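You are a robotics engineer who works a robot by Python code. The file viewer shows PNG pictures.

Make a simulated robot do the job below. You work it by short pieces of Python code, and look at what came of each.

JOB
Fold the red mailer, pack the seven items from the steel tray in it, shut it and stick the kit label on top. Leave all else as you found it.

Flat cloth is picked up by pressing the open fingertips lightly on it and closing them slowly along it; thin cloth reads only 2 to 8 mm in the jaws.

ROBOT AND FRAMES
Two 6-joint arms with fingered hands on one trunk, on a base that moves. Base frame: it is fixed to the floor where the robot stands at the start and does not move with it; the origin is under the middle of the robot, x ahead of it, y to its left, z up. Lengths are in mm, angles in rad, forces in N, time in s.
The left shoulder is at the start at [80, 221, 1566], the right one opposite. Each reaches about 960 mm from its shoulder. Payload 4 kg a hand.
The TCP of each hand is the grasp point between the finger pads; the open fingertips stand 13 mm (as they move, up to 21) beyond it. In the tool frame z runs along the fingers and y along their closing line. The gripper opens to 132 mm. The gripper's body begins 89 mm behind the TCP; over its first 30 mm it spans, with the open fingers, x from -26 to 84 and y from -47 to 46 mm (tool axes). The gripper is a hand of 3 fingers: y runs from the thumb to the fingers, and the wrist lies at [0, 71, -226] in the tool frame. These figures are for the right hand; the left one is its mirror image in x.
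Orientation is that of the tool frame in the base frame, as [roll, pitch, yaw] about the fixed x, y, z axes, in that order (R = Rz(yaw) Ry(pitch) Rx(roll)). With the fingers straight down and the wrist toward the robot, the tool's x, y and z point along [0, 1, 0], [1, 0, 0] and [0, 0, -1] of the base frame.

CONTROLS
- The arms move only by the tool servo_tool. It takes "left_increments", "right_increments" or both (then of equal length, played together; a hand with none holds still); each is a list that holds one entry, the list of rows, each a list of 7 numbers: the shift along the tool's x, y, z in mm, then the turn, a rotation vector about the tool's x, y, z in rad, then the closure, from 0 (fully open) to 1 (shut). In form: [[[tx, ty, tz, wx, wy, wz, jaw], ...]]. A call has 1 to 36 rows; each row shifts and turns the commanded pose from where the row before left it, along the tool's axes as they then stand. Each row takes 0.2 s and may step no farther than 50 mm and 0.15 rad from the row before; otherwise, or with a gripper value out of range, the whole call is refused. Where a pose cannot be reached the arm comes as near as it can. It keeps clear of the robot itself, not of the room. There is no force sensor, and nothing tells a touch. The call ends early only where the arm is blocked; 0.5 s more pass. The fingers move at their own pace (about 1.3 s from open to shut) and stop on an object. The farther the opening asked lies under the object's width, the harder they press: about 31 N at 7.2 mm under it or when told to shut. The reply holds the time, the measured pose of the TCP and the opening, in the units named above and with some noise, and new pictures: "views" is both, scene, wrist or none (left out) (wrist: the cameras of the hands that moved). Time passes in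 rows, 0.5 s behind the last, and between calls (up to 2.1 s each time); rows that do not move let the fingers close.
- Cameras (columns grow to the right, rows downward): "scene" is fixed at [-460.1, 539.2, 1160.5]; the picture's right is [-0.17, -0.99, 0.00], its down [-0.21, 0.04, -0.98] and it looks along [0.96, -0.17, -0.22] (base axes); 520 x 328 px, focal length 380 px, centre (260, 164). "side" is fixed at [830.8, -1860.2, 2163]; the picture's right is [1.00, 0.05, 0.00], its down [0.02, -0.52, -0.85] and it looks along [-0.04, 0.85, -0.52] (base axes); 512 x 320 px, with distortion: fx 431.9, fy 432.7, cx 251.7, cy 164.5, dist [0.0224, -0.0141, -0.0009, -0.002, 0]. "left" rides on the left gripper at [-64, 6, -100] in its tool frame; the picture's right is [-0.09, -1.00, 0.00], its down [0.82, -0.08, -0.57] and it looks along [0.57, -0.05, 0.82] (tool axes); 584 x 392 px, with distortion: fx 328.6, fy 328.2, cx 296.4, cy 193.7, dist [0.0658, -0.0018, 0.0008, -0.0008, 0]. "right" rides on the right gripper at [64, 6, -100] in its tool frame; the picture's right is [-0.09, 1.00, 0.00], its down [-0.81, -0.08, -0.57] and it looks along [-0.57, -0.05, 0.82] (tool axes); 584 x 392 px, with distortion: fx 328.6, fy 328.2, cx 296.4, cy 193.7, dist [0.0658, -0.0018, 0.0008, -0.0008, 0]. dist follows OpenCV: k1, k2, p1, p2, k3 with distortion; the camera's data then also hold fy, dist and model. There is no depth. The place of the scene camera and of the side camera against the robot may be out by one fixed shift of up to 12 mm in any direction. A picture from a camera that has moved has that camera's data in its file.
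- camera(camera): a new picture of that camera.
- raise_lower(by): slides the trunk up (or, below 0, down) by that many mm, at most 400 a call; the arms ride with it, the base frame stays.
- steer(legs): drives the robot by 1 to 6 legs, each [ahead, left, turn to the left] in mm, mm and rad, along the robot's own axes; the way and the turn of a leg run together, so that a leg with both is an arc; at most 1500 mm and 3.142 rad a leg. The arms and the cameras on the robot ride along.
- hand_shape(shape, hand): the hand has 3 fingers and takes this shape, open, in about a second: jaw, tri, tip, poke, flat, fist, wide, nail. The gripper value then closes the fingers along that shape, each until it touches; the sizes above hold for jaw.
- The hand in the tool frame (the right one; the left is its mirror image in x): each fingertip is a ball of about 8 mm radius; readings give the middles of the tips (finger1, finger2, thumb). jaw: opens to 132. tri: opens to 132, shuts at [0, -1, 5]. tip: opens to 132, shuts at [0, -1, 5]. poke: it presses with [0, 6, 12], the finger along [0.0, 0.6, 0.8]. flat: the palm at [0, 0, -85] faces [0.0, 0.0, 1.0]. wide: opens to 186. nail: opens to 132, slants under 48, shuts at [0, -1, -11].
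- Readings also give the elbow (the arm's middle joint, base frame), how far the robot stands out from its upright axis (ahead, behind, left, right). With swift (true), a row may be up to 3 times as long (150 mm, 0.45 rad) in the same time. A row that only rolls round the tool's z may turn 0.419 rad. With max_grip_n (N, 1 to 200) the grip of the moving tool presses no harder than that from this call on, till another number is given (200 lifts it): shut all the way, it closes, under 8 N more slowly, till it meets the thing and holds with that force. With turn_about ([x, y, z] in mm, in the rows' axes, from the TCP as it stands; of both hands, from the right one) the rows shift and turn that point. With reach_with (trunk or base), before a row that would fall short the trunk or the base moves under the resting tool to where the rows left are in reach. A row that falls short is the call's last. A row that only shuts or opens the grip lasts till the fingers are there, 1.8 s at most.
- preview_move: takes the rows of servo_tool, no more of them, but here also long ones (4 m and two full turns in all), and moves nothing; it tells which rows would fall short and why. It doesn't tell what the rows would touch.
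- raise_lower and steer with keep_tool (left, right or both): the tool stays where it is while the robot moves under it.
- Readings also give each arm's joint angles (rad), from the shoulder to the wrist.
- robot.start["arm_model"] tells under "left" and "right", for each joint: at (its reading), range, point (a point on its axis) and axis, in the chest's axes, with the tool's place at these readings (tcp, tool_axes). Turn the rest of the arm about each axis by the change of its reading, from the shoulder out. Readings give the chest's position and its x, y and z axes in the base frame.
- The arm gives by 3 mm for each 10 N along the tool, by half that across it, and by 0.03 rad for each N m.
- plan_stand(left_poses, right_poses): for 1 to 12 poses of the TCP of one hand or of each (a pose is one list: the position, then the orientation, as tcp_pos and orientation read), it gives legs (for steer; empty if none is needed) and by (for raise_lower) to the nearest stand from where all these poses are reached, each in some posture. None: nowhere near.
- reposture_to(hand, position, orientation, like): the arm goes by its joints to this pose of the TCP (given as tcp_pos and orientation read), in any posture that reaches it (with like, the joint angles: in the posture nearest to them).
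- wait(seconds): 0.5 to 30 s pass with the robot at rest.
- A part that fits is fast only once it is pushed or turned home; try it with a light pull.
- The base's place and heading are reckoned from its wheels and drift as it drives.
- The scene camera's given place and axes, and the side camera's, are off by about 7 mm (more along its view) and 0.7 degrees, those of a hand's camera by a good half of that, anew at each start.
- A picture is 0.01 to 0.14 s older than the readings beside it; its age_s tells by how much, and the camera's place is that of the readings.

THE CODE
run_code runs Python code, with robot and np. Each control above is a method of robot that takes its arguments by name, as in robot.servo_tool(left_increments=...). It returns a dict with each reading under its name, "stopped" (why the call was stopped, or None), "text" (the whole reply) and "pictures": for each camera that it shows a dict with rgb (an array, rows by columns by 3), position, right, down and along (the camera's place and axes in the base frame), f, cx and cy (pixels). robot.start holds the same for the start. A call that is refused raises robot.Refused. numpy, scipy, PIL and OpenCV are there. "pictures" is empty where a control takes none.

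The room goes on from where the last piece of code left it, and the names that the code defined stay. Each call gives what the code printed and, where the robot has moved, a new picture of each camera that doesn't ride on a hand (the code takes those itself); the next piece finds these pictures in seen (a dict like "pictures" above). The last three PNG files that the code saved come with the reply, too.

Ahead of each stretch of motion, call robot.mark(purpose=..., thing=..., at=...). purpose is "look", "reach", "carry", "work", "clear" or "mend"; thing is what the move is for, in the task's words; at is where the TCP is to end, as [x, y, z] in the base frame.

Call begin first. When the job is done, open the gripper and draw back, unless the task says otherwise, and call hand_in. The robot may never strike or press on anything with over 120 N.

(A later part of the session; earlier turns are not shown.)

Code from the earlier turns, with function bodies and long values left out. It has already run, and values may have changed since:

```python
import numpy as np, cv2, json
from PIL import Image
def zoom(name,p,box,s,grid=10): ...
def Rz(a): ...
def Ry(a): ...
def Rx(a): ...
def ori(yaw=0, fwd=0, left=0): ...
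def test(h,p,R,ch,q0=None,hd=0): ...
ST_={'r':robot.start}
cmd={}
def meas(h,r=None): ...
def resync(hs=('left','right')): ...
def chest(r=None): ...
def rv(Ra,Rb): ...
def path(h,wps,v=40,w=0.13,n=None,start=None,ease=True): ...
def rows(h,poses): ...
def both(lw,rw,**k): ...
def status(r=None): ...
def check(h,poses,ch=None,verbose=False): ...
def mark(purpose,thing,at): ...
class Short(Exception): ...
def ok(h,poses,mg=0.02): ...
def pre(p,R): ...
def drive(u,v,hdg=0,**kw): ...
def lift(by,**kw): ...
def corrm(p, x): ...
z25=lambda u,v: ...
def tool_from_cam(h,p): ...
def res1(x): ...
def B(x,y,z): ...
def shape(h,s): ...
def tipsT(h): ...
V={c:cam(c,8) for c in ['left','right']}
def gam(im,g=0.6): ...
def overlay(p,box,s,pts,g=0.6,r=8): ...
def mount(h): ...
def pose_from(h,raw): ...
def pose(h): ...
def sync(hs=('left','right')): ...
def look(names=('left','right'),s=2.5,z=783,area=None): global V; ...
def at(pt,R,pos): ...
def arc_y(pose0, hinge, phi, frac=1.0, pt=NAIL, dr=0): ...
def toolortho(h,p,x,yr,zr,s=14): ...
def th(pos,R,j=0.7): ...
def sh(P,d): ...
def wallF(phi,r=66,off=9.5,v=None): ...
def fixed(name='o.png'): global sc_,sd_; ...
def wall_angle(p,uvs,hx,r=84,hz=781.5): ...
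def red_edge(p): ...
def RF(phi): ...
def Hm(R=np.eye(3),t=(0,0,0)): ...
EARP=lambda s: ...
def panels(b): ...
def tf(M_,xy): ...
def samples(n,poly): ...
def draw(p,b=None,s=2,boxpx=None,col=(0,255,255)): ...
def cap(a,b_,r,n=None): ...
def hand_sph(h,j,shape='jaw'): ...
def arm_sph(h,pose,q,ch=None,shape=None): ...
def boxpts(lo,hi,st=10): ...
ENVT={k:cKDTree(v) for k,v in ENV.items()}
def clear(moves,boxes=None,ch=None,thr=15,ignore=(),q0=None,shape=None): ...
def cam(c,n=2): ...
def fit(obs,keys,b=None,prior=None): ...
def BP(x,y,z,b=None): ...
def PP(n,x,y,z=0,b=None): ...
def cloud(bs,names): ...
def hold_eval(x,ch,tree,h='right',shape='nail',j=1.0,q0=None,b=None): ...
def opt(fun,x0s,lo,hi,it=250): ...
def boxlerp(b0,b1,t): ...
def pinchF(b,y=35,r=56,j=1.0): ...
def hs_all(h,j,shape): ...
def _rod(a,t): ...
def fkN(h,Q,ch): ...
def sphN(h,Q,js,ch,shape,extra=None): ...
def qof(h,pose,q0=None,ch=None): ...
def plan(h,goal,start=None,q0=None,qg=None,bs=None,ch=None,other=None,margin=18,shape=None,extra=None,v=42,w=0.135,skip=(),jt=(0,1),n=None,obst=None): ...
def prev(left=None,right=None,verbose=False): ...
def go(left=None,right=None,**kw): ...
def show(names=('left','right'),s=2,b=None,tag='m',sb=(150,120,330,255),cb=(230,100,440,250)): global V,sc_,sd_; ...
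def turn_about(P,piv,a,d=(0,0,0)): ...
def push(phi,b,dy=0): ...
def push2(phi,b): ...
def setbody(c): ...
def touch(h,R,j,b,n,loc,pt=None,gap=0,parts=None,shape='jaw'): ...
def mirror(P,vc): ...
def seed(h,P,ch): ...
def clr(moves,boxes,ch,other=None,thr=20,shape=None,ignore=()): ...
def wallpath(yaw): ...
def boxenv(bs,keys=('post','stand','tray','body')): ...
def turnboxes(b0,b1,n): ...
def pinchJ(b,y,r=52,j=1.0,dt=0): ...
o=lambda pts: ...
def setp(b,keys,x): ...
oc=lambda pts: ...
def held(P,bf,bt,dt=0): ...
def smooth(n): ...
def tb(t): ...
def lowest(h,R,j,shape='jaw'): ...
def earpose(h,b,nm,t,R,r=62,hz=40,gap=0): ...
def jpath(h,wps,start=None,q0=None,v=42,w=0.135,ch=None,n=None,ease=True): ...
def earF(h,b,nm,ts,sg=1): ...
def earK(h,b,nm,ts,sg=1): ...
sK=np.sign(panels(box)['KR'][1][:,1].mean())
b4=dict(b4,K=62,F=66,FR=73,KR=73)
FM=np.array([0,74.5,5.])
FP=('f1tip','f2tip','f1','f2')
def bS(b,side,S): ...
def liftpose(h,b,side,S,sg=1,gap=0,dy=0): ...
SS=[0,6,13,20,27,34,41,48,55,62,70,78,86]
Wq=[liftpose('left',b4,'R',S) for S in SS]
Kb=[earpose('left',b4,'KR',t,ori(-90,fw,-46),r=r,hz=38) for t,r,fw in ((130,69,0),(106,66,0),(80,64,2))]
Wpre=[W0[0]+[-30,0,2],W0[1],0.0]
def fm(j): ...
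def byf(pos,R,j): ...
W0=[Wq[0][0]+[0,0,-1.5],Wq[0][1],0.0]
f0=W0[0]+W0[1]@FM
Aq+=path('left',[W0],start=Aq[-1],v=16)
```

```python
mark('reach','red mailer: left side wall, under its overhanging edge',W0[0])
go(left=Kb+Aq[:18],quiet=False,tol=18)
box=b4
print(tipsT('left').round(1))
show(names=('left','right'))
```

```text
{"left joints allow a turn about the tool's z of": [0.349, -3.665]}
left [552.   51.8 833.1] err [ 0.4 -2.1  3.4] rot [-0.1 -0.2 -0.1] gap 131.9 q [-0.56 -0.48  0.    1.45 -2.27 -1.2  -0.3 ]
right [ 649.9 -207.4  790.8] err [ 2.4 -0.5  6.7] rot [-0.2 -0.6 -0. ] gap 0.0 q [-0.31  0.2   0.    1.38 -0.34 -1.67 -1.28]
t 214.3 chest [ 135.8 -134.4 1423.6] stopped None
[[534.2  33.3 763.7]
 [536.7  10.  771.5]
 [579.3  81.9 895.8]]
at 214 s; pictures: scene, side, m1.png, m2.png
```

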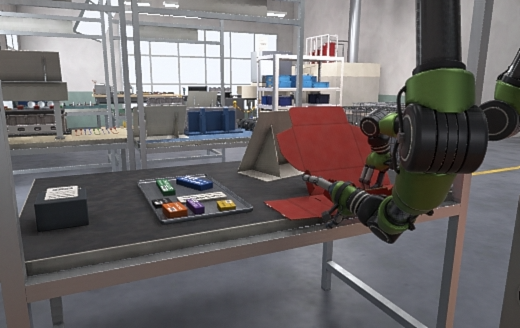

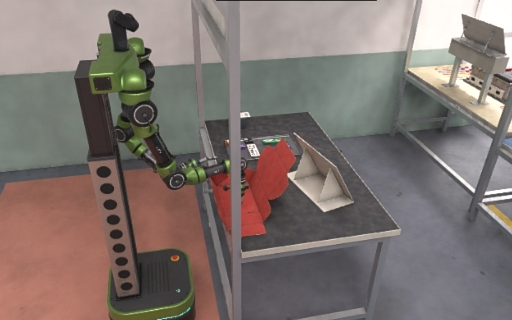

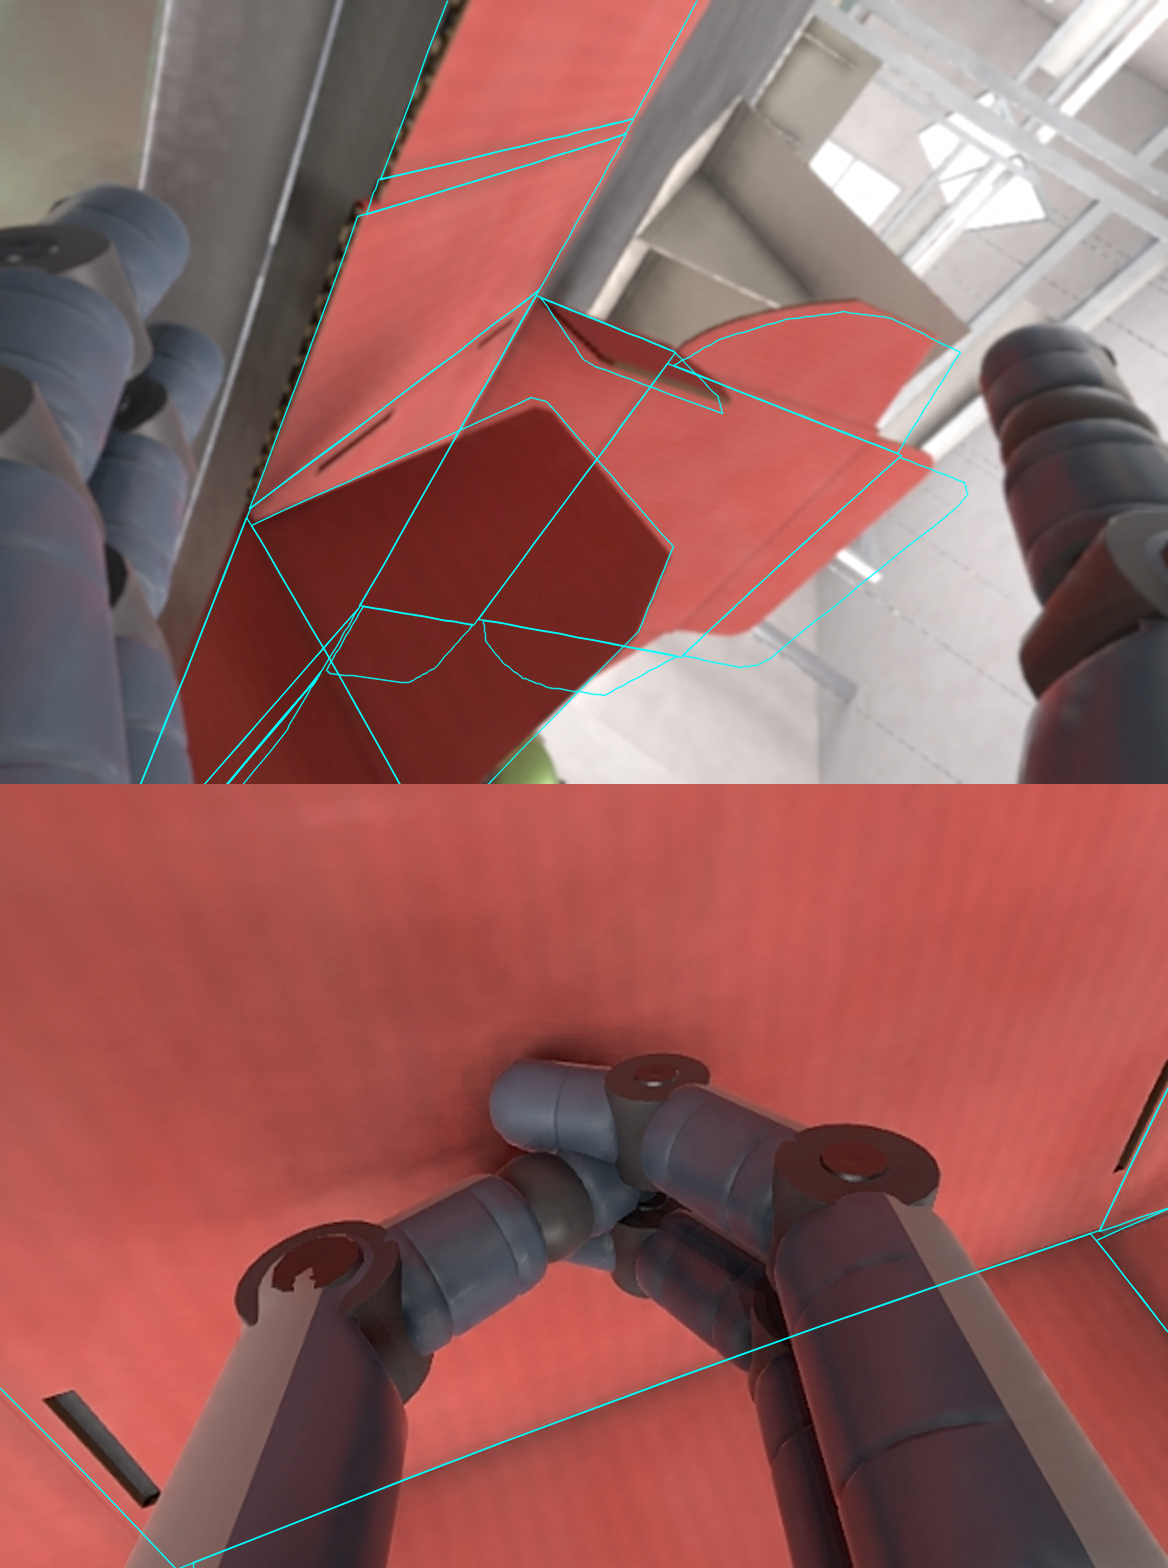

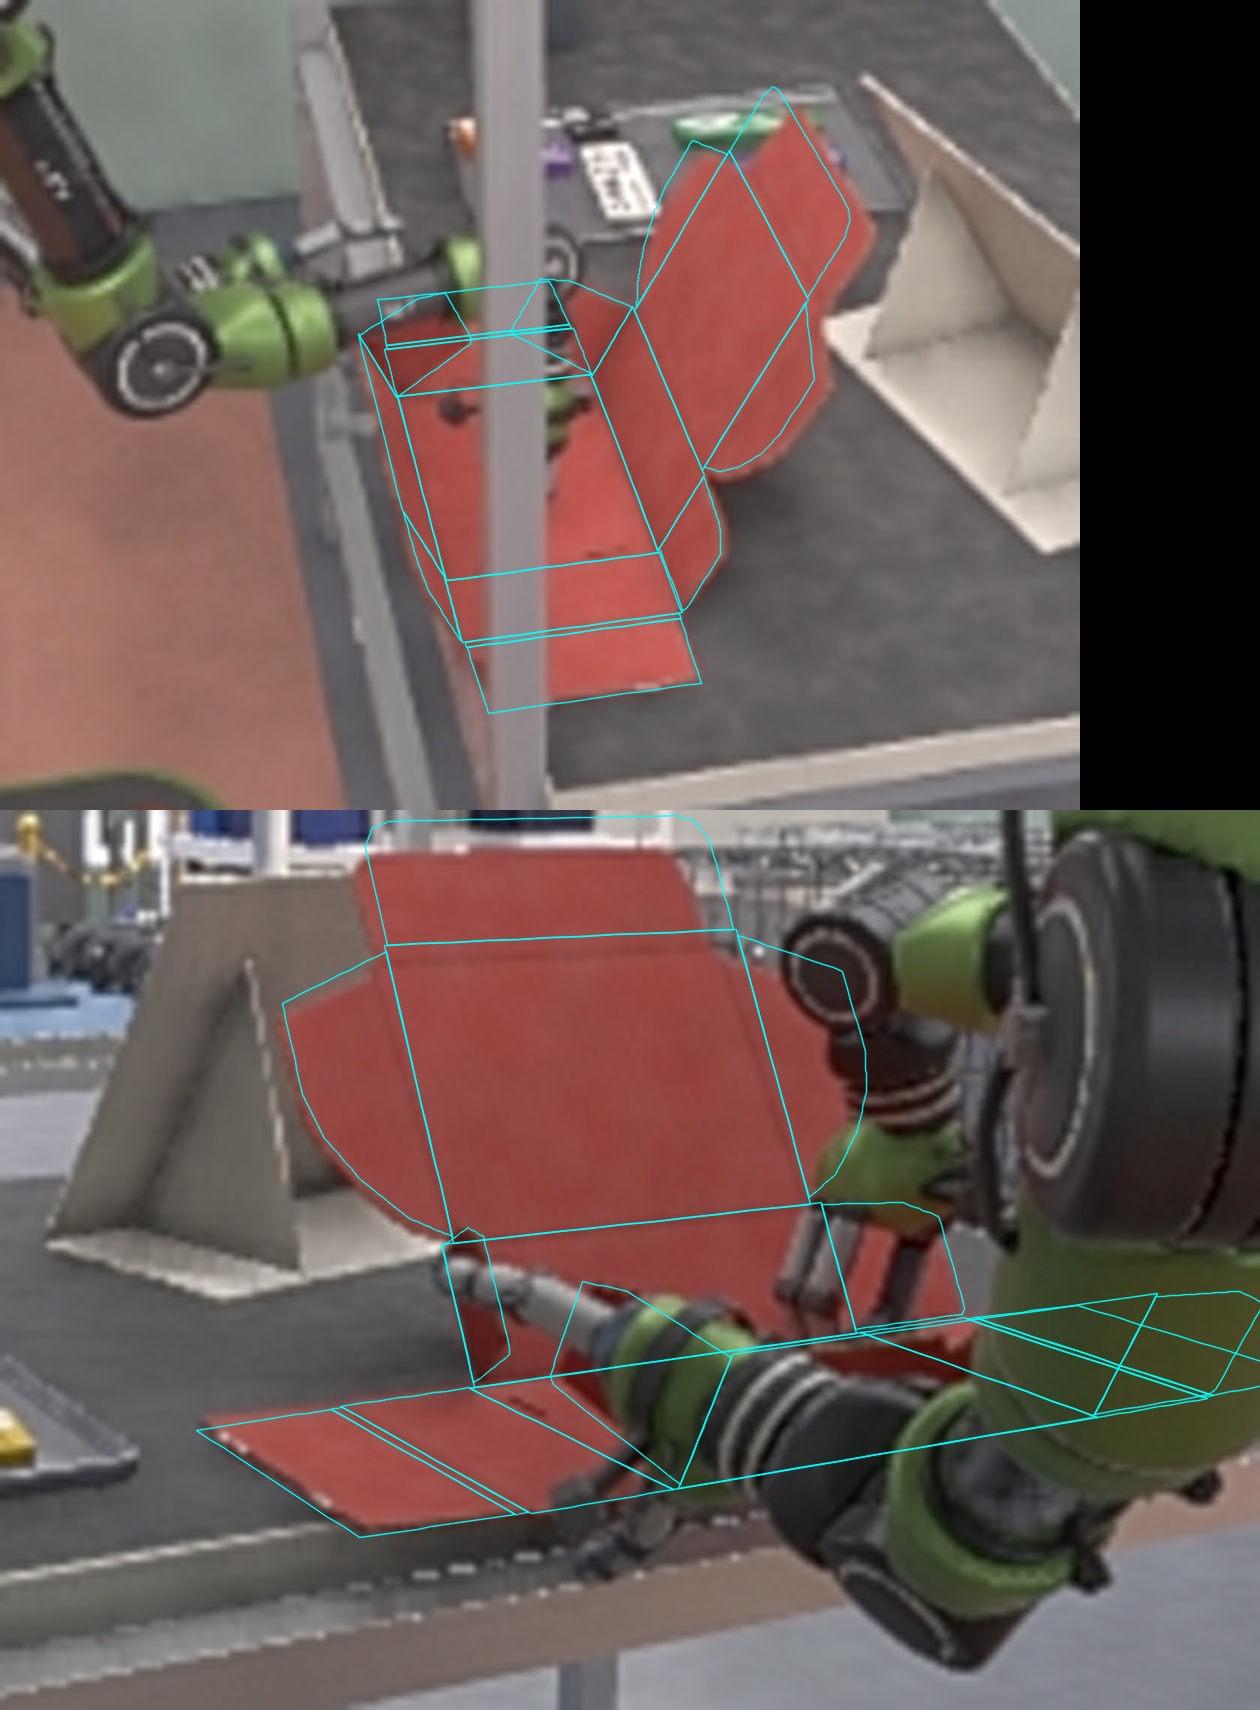

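```python
cmd['left'][0]=cmd['left'][0]+[.5,-2,2.8]
b4=dict(b4,K=57,FR=75,KR=75)
SS=[0,6,13,19.5,26,32.5,39,45.5,52,58.5,66,74,81,86]
Wq=[liftpose('left',b4,'R',S) for S in SS]
Iq=path('left',[[W0[0]+[-14,0,0.5],W0[1],0.0],W0],v=16,ease=False)
mark('work','red mailer: raise the left side wall',Wq[-1][0])
go(left=Iq+Wq[1:],quiet=False,tol=18)
box=bS(b4,'R',86)
show(names=('left','right'))
```

```text
{"left joints allow a turn about the tool's z of": [1.396, -4.363]}
left [581.7  52.2 837.5] err [-0.5  1.  -2.6] rot [ 0.  -0.3 -0. ] gap 131.3 q [-0.41 -0.42  0.    1.9  -0.95 -1.23 -0.63]
right [ 650.6 -206.2  791.1] err [3.1 0.8 7. ] rot [-0.1 -0.6 -0.1] gap 0.0 q [-0.31  0.2   0.    1.38 -0.34 -1.67 -1.28]
t 217.7 chest [ 137.2 -133.8 1423.6] stopped None
at 218 s; pictures: scene, side, m1.png, m2.png
```

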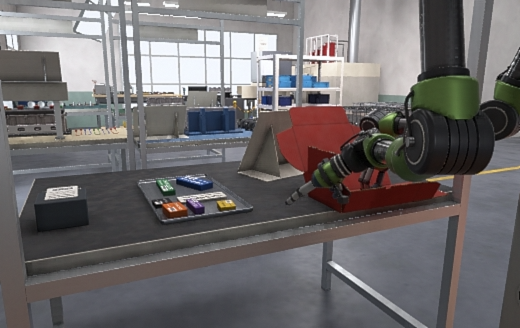

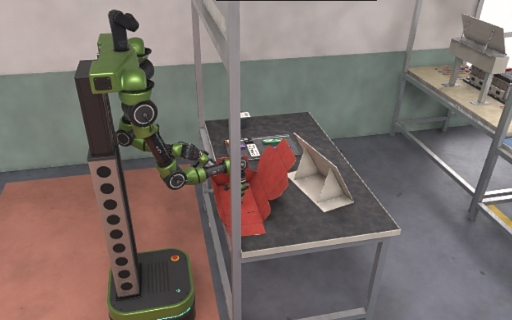

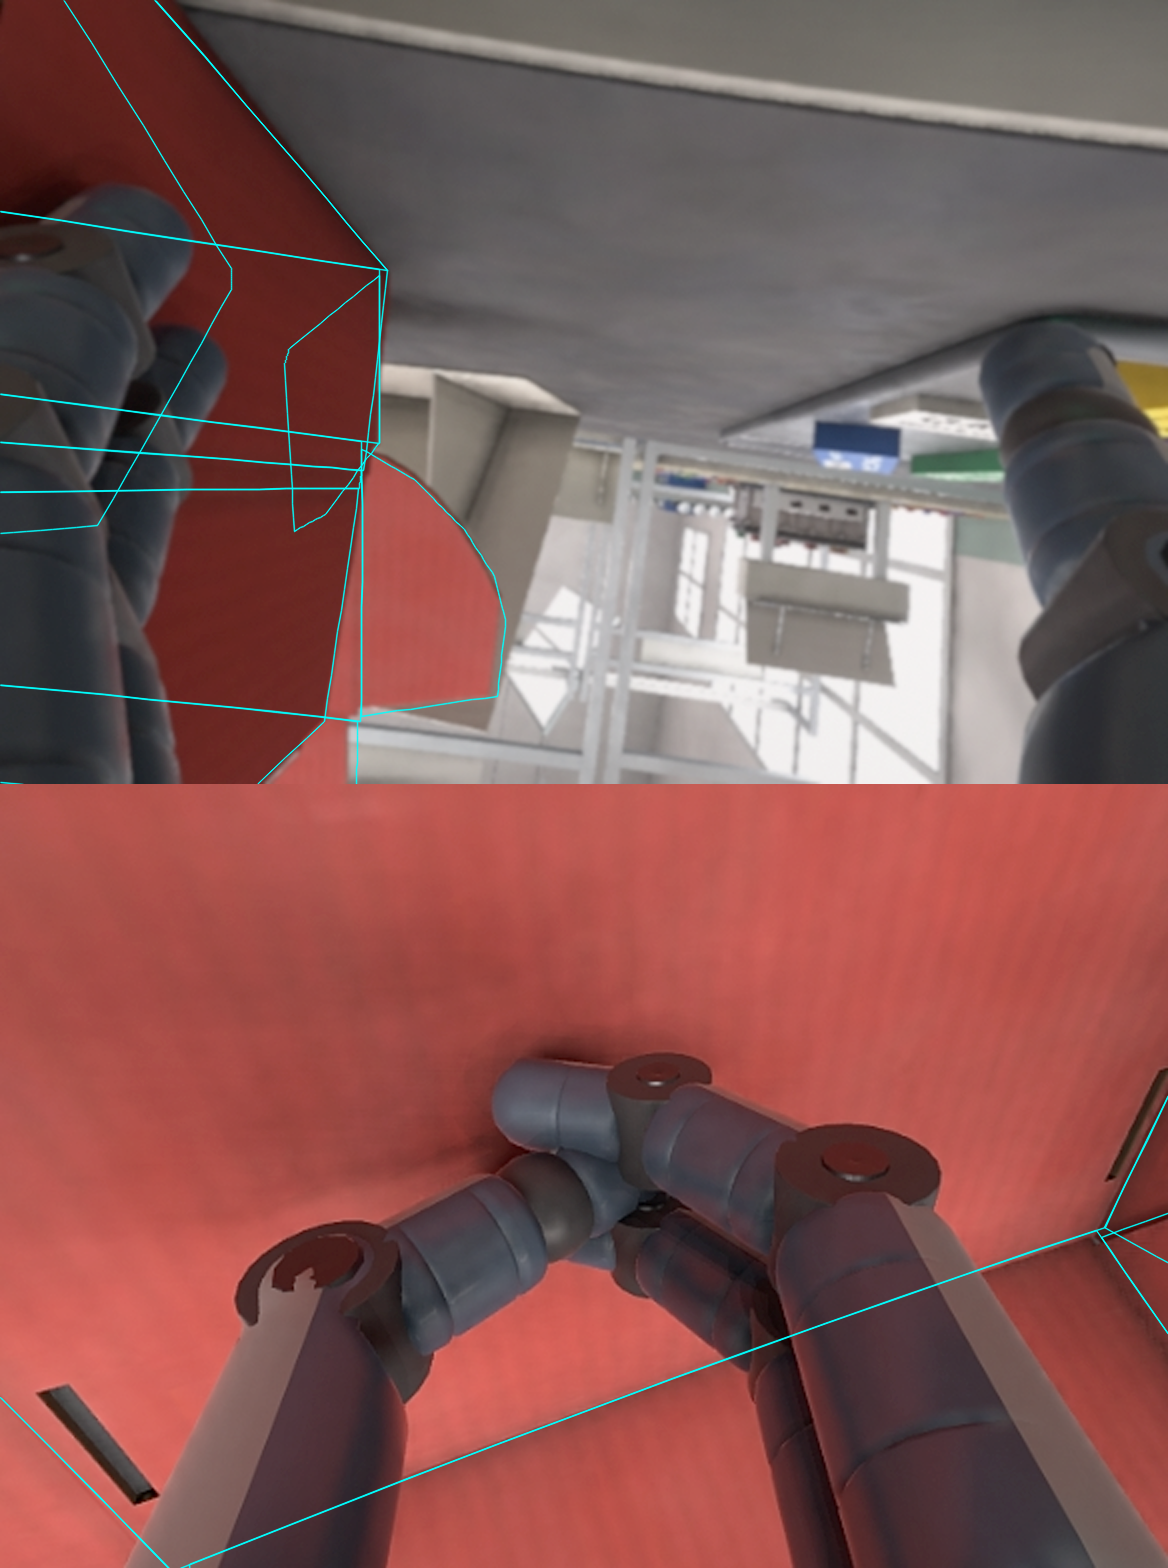

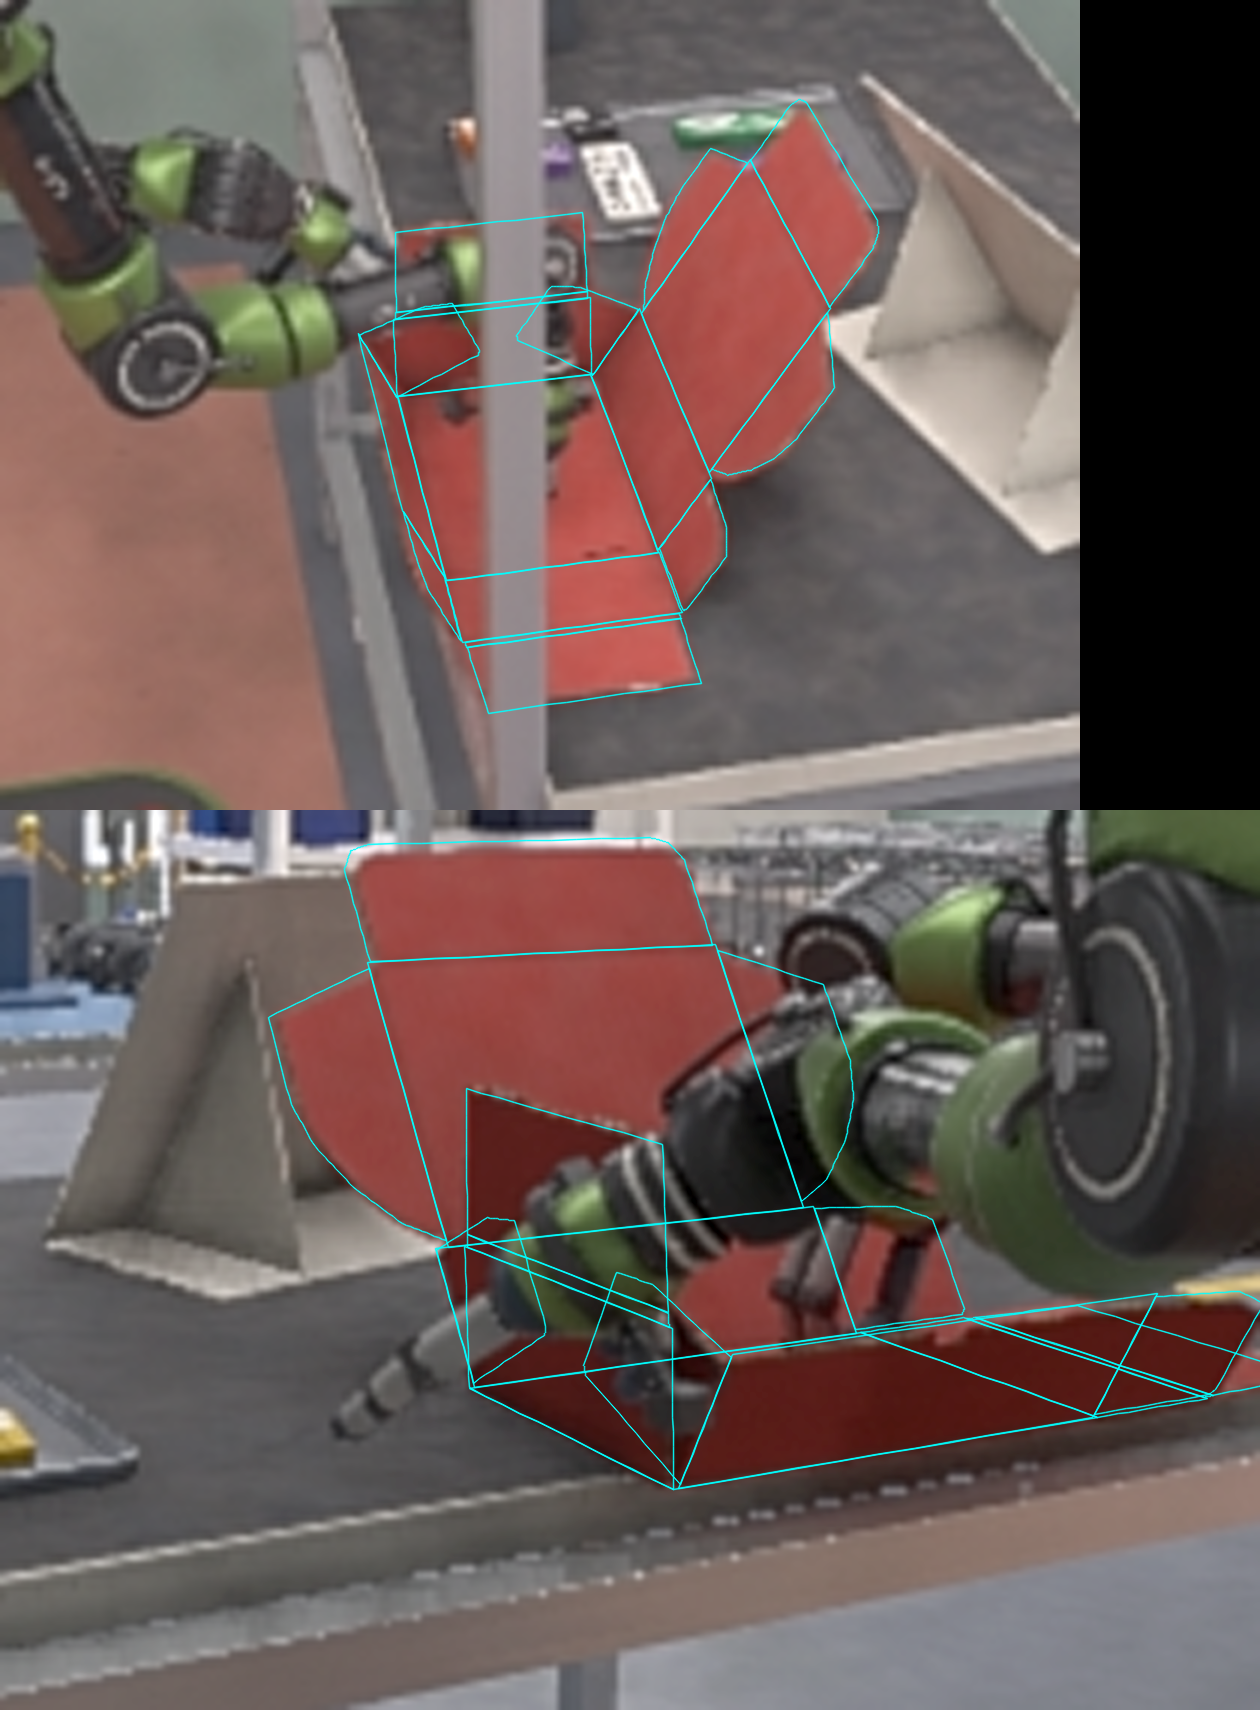

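```python
cmd['left'][0]=cmd['left'][0]+[-.3,0.5,-1.5]
def bI(b,side,I,S=89):
    return dict(b,**{'S'+side:S,'I'+side:I,'F'+side:90,'K'+side:90,'F':np.interp(I,[35,95],[b['F'],89]),'K':np.interp(I,[35,95],[b['K'],88])})
def foldpose(h,b,side,I,sg=1,S=89,gap=0,r=None,j=None,dz=0):
    bb=bI(b,side,I,S); R=Rz(b['a']+180)@ori(-90*sg,np.interp(I,[0,60,120,180],[22,17,8,3]),-7*sg)
    r=r or 72-0.148*I; p=PP('I'+side,r,0,-9.3-gap,bb)
    M_=panels(bb)['S'+side][0]; d=((p-M_[:3,3])@M_[:3,2]+9.3)/abs(R[:,1]@M_[:3,2]); jt=(149-d)/132
    if j is None: j=min(jt,np.interp(I,[40,80,105,122],[0,.3,.5,.65])) if I<122 else jt
    return byf(p+[0,0,dz],R,j)
II=[0,12,26,40,54,68,82,96,110,122,134,146,157,167,174,179]
Fq=[foldpose('left',b4,'R',I) for I in II]
bsl=dict(bS(b4,'R',80))
mid=byf(PP('IR',18,32,-10,bsl),ori(-91,34,-7),0.0); top=byf(PP('IR',70,2,-10,dict(bsl,SR=83)),Fq[0][1],0.0)
Sq=path('left',[mid,top],v=30)
for I,p in zip(II,Fq): print(I,p[0].round(),(p[0]+p[1]@fm(p[2])).round(),round(p[2],2))
clear(dict(left=Sq),[bsl],thr=25,ignore=('base',))
clear(dict(left=Fq),[bI(b4,'R',I) for I in II],thr=25,ignore=('base',))
print(prev(left=Sq+Fq))
```

```text
0 [647.  48. 938.] [649. -26. 942.] 0.0
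12 [647.  33. 937.] [649. -42. 941.] 0.0
26 [647.  16. 931.] [649. -59. 936.] 0.0
40 [647.   1. 923.] [649. -74. 927.] 0.0
54 [647. -18. 912.] [649. -85. 916.] 0.1
68 [648. -33. 899.] [649. -94. 902.] 0.21
82 [648. -45. 885.] [649. -99. 887.] 0.32
96 [648. -54. 872.] [ 649. -100.  872.] 0.43
110 [648. -59. 858.] [649. -98. 858.] 0.54
122 [648. -60. 848.] [649. -94. 847.] 0.63
134 [648. -57. 839.] [649. -88. 837.] 0.67
146 [648. -54. 831.] [649. -80. 830.] 0.73
157 [649. -50. 826.] [649. -72. 824.] 0.8
167 [649. -46. 823.] [649. -64. 821.] 0.85
174 [649. -43. 822.] [649. -59. 819.] 0.9
179 [649. -41. 822.] [649. -55. 818.] 0.93
l.f2-IR -8@3 | l.f1tip-IR -7@4 | l.f1-IR -7@3 | l.f2tip-IR -6@4 | l.f1-SR -3@0 | l.f1-sR -3@0 | l.f2tip-sR -2@0 | r.th-table -2@0 | l.f1tip-SR -1@0 | l.f1tip-sR -1@0 | l.f2tip-SR -1@0 | l.f2-sR 0@0 | l.f2-SR 6@0 | l.f2tip-FR 10@0 | l.f2-FR 10@0 | r.f1-table 10@0 | r.f2-table 10@0 | l.f1tip-FR 11@0 | l.f1-FR 11@0
{'left': ('miss 0.0 margin 0.29', [-0.19, -0.03, 0.0, 2.01, -0.65, -1.72, -1.41])}
l.f1tip-IR -2@5 | r.th-table -2@0 | l.f2tip-IR 1@0 | l.thtip-SR 1@9 | l.f1-IR 2@0 | l.f1tip-FR 5@15 | l.f2tip-KR 5@15 | l.thtip-FR 6@15 | l.thtip-KR 6@15 | l.f1tip-SR 9@15 | l.f2tip-SR 9@15 | l.f2-IR 9@0 | l.thtip-IR 9@15 | r.f1-table 10@0 | r.f2-table 10@0 | l.f2tip-FR 12@15 | r.cam-F 12@15 | l.f1tip-KR 13@15 | l.thtip-sR 13@8 | l.th-SR 15@9 | l.f2-KR 16@15 | l.f1-FR 17@15 | l.th-sR 17@9 | l.th-FR 20@10 | l.f1-SR 21@15 | l.f2-FR 21@15 | l.f2-SR 21@15 | l.th-KR 21@12 | l.f1-KR 22@15 | l.f2-sR 24@15 | l.th-IR 24@15
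{'left': ('miss 0.0 margin 0.15', [-0.38, 0.2, 0.0, 1.44, -0.56, -1.81, -1.25])}
True
at 218 s; pictures: scene, side
```

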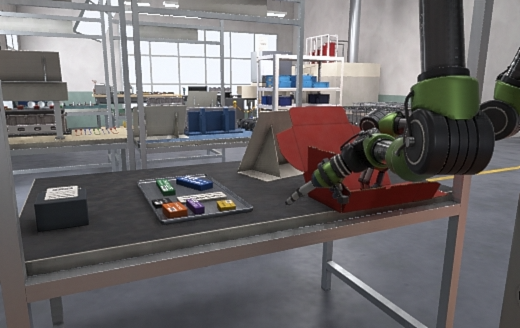

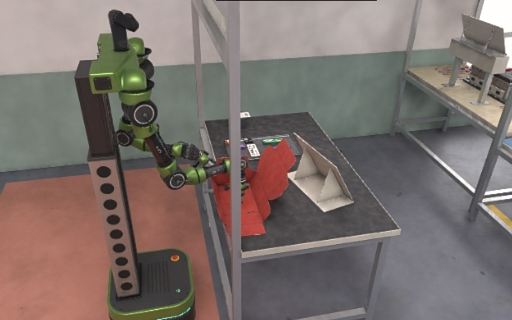

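```python
mark('work','red mailer: roll the left inner wall over the ears',Fq[-1][0])
go(left=Sq+Fq[:6],quiet=False,tol=18)
box=bI(b4,'R',68)
show(names=('left','right'))
```

```text
{"left joints allow a turn about the tool's z of": [1.745, -0.175]}
left [646.8 -33.1 899.4] err [-0.8  0.2  0.1] rot [-0.3  0.  -0. ] gap 56.6 q [-0.41  0.08  0.    1.82 -0.65 -1.86 -1.24]
right [ 650.6 -206.3  791.1] err [3.1 0.7 7. ] rot [-0.1 -0.6 -0.1] gap 0.0 q [-0.31  0.2   0.    1.38 -0.34 -1.67 -1.28]
t 220.5 chest [ 137.8 -135.  1424.4] stopped None
at 221 s; pictures: scene, side, m1.png, m2.png
```

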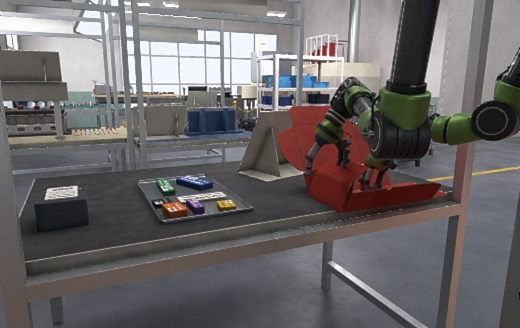

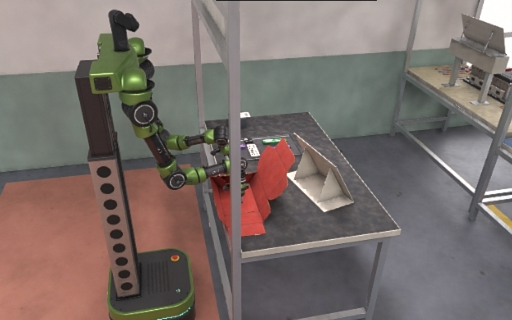

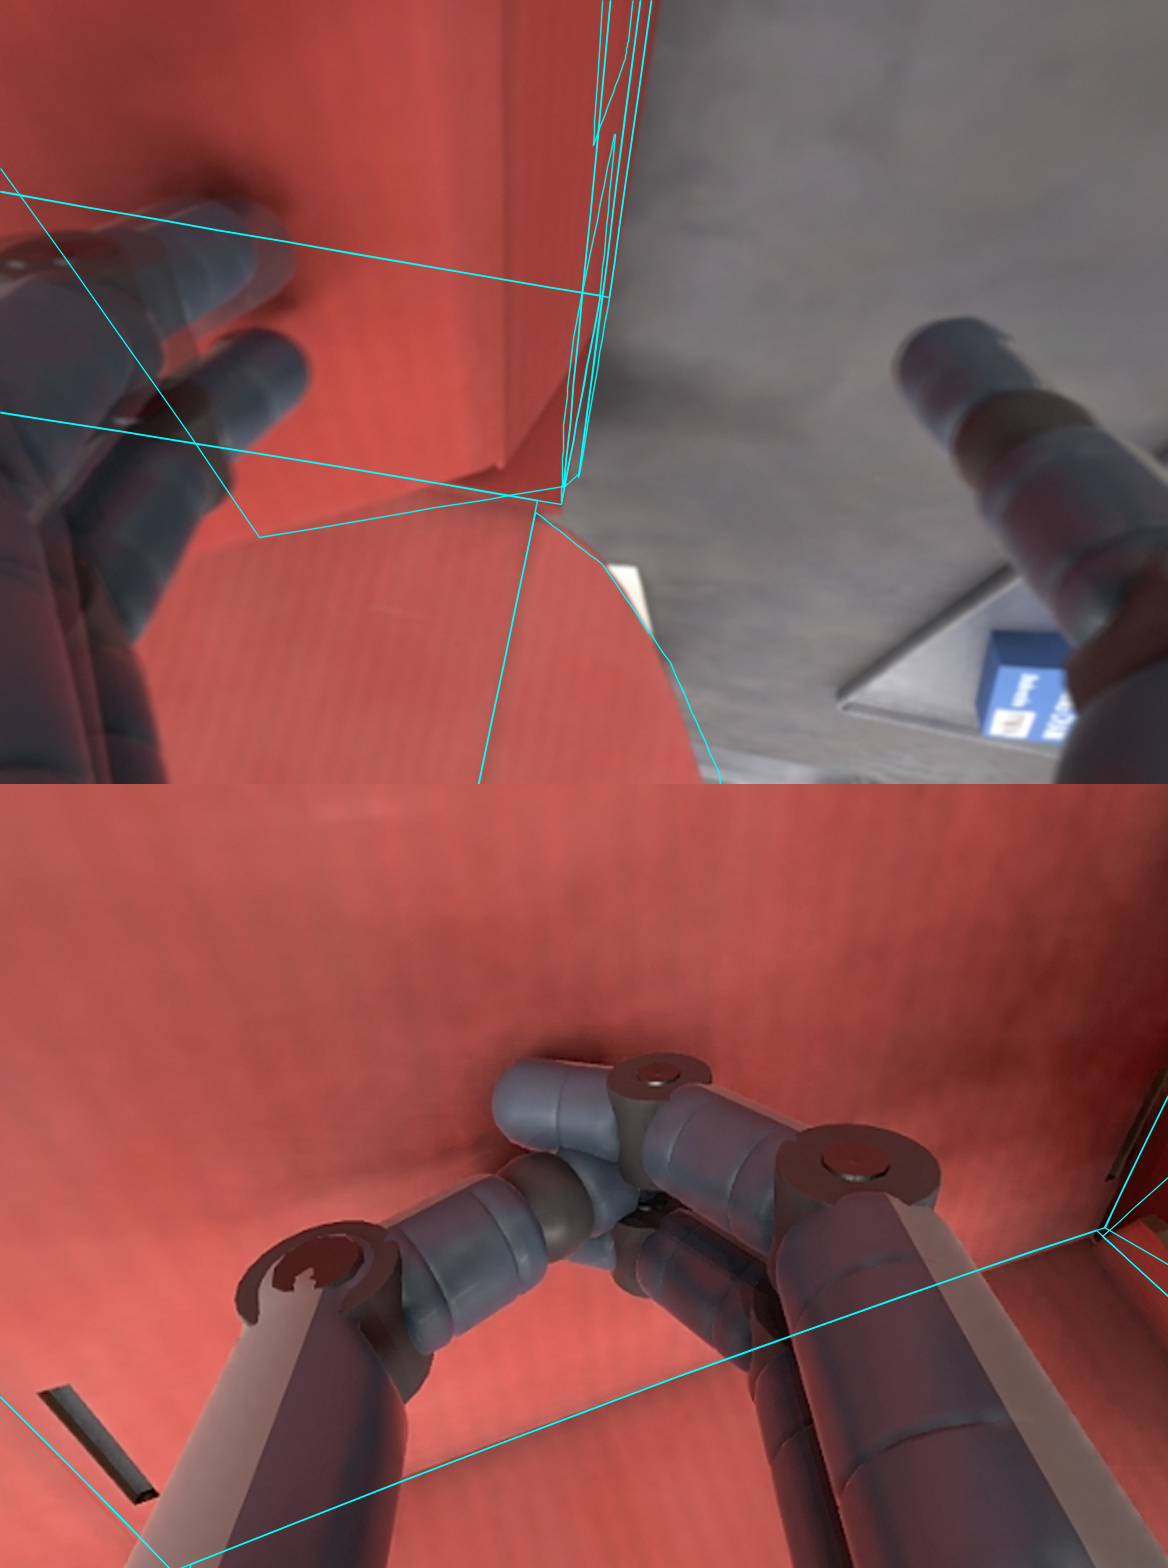

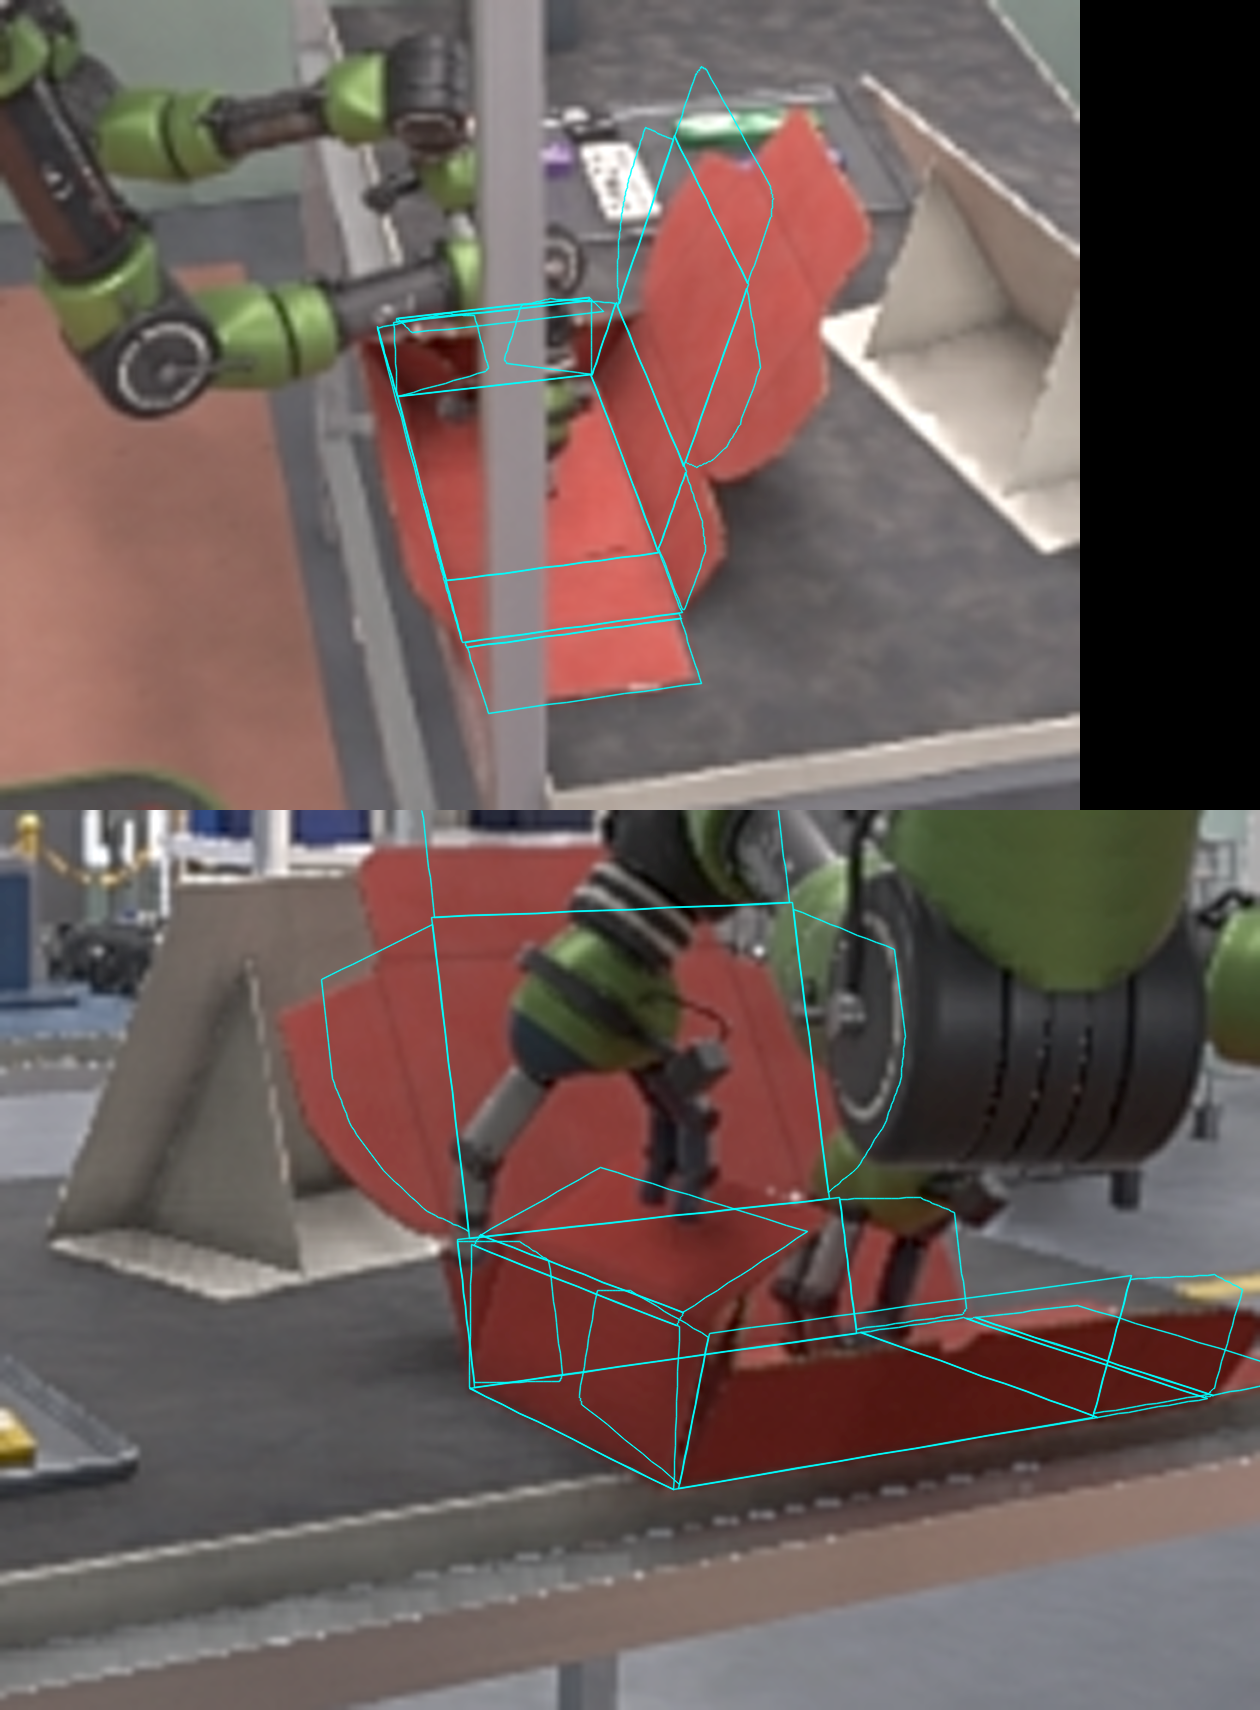

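```python
print(ST_['r']['left_fingertips'],tipsT('left').round(1))
V['left']=cam('left',1); sc_=cam('scene',4); sd_=cam('side',4)
a=gam(zoom(None,sc_,(295,150,385,225),12,10),.65); c=gam(zoom(None,sd_,(200,160,270,200),15,10),.7)
Image.fromarray(np.vstack([a,np.pad(c,((0,0),(0,30),(0,0)))])).save('m2.png')
Image.fromarray(gam(zoom(None,V['left'],(0,0,584,392),2,0),.8)).save('m1.png')
```

```text
[[-12.0, 39.9, 8.0], [12.9, 42.0, 7.2], [0.1, -34.7, 7.0]] [[637.4 -74.1 893.6]
 [661.1 -75.2 901.3]
 [648.8   0.5 888.4]]
at 221 s; pictures: m2.png, m1.png
```

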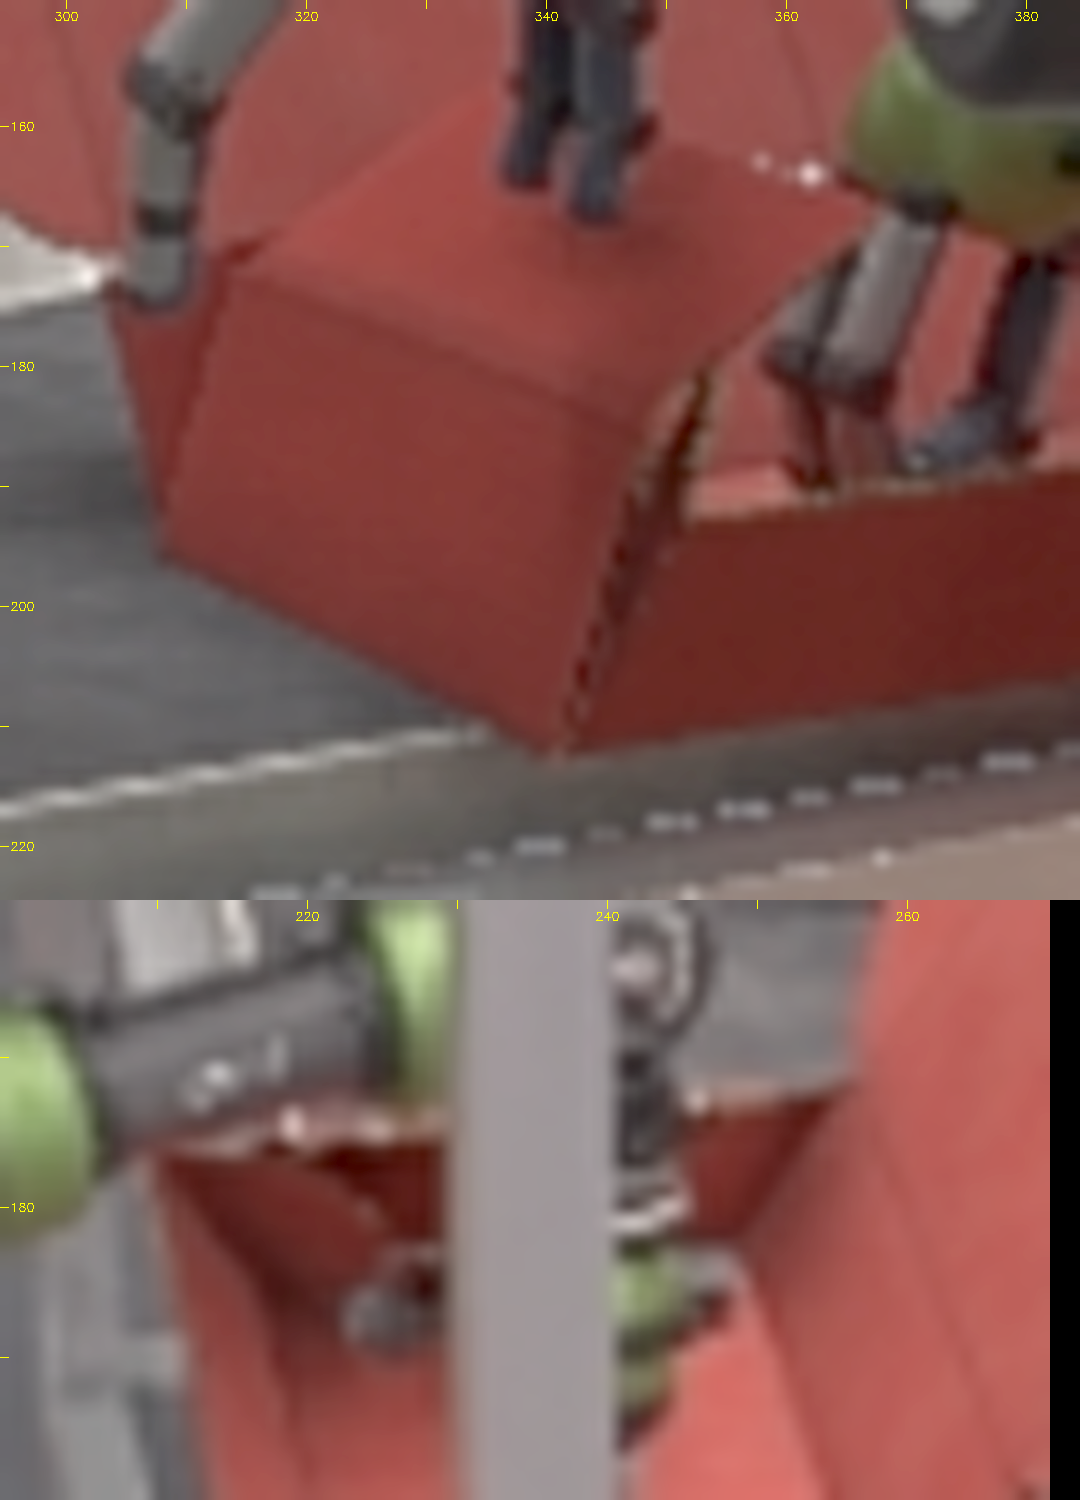

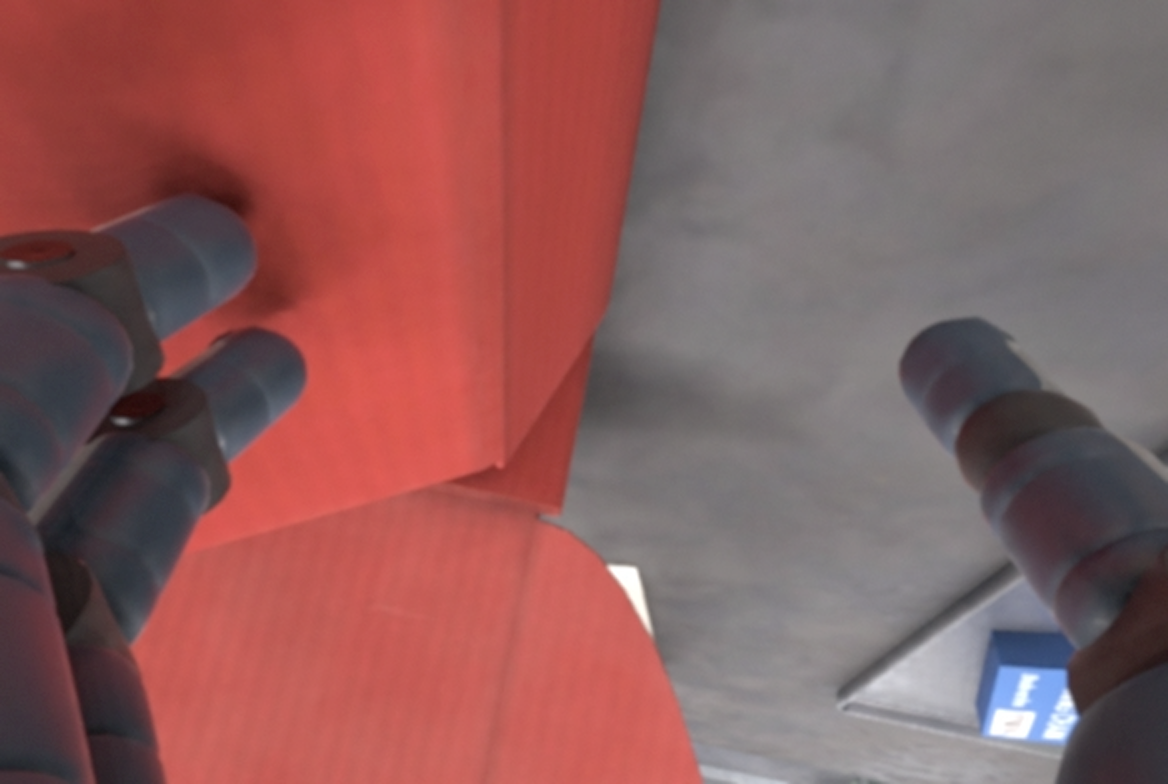

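```python
Z12=(12,295,150); sF=np.sign(panels(box)['FR'][1][:,1].mean())
obs=[(V['left'],2,'SR',[(82,-90,-1),(82,90,-1)],[(503,20),(503,400)]),(V['left'],2,'SR',[(82,-92.5,-1)],[(503,467)]),(V['left'],2,'IR',[(0,-89.5,-1),(82,-86.5,-1)],[(400,494),(200,547)]),
 (V['left'],2,'SR',[(0,-90,-1),(0,90,-1)],[(660,10),(612,295)]),(V['left'],2,'KR',[(0,82*sK,-1)],[(560,513)]),(V['left'],2,'KR',[(0,82*sK,-1),(63,77.5*sK,-1)],[(450,484)]),
 (sc_,Z12,'SR',[(82,-92.5,-1)],[(230,275)]),(sc_,Z12,'SR',[(82,92.5,-1)],[(635,435)]),(sc_,Z12,'SR',[(0,92.5,-1)],[(555,765)]),(sc_,Z12,'IR',[(84,50,0)],[(790,168)]),(sc_,Z12,'F',[(84,-136,0)],[(690,519)]),(sc_,Z12,'FR',[(0,82*sF,0),(63,77.5*sF,0)],[(706,380)]),
 (sd_,(15,200,160),'FR',[(0,82*sF,0),(63,77.5*sF,0)],[(310,1182-900)])]
bn=fit(obs,['u','v','SR','IR','F','K','FR','KR'],dict(b4,SR=100,IR=50,FR=125,KR=120))
a=draw(sc_,bn,12,(295,150,385,225)); c=draw(sd_,bn,15,(200,160,270,200))
Image.fromarray(np.vstack([a,np.pad(c,((0,0),(0,30),(0,0)))])).save('m2.png'); Image.fromarray(draw(V['left'],bn,2)).save('m1.png')
```

```text
{'u': 653.7, 'v': -177.3, 'SR': 106.1, 'IR': 44.8, 'F': 60.4, 'K': 68.7, 'FR': 132.8, 'KR': 178.6} rms px 1.06
at 221 s; pictures: m2.png, m1.png
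```

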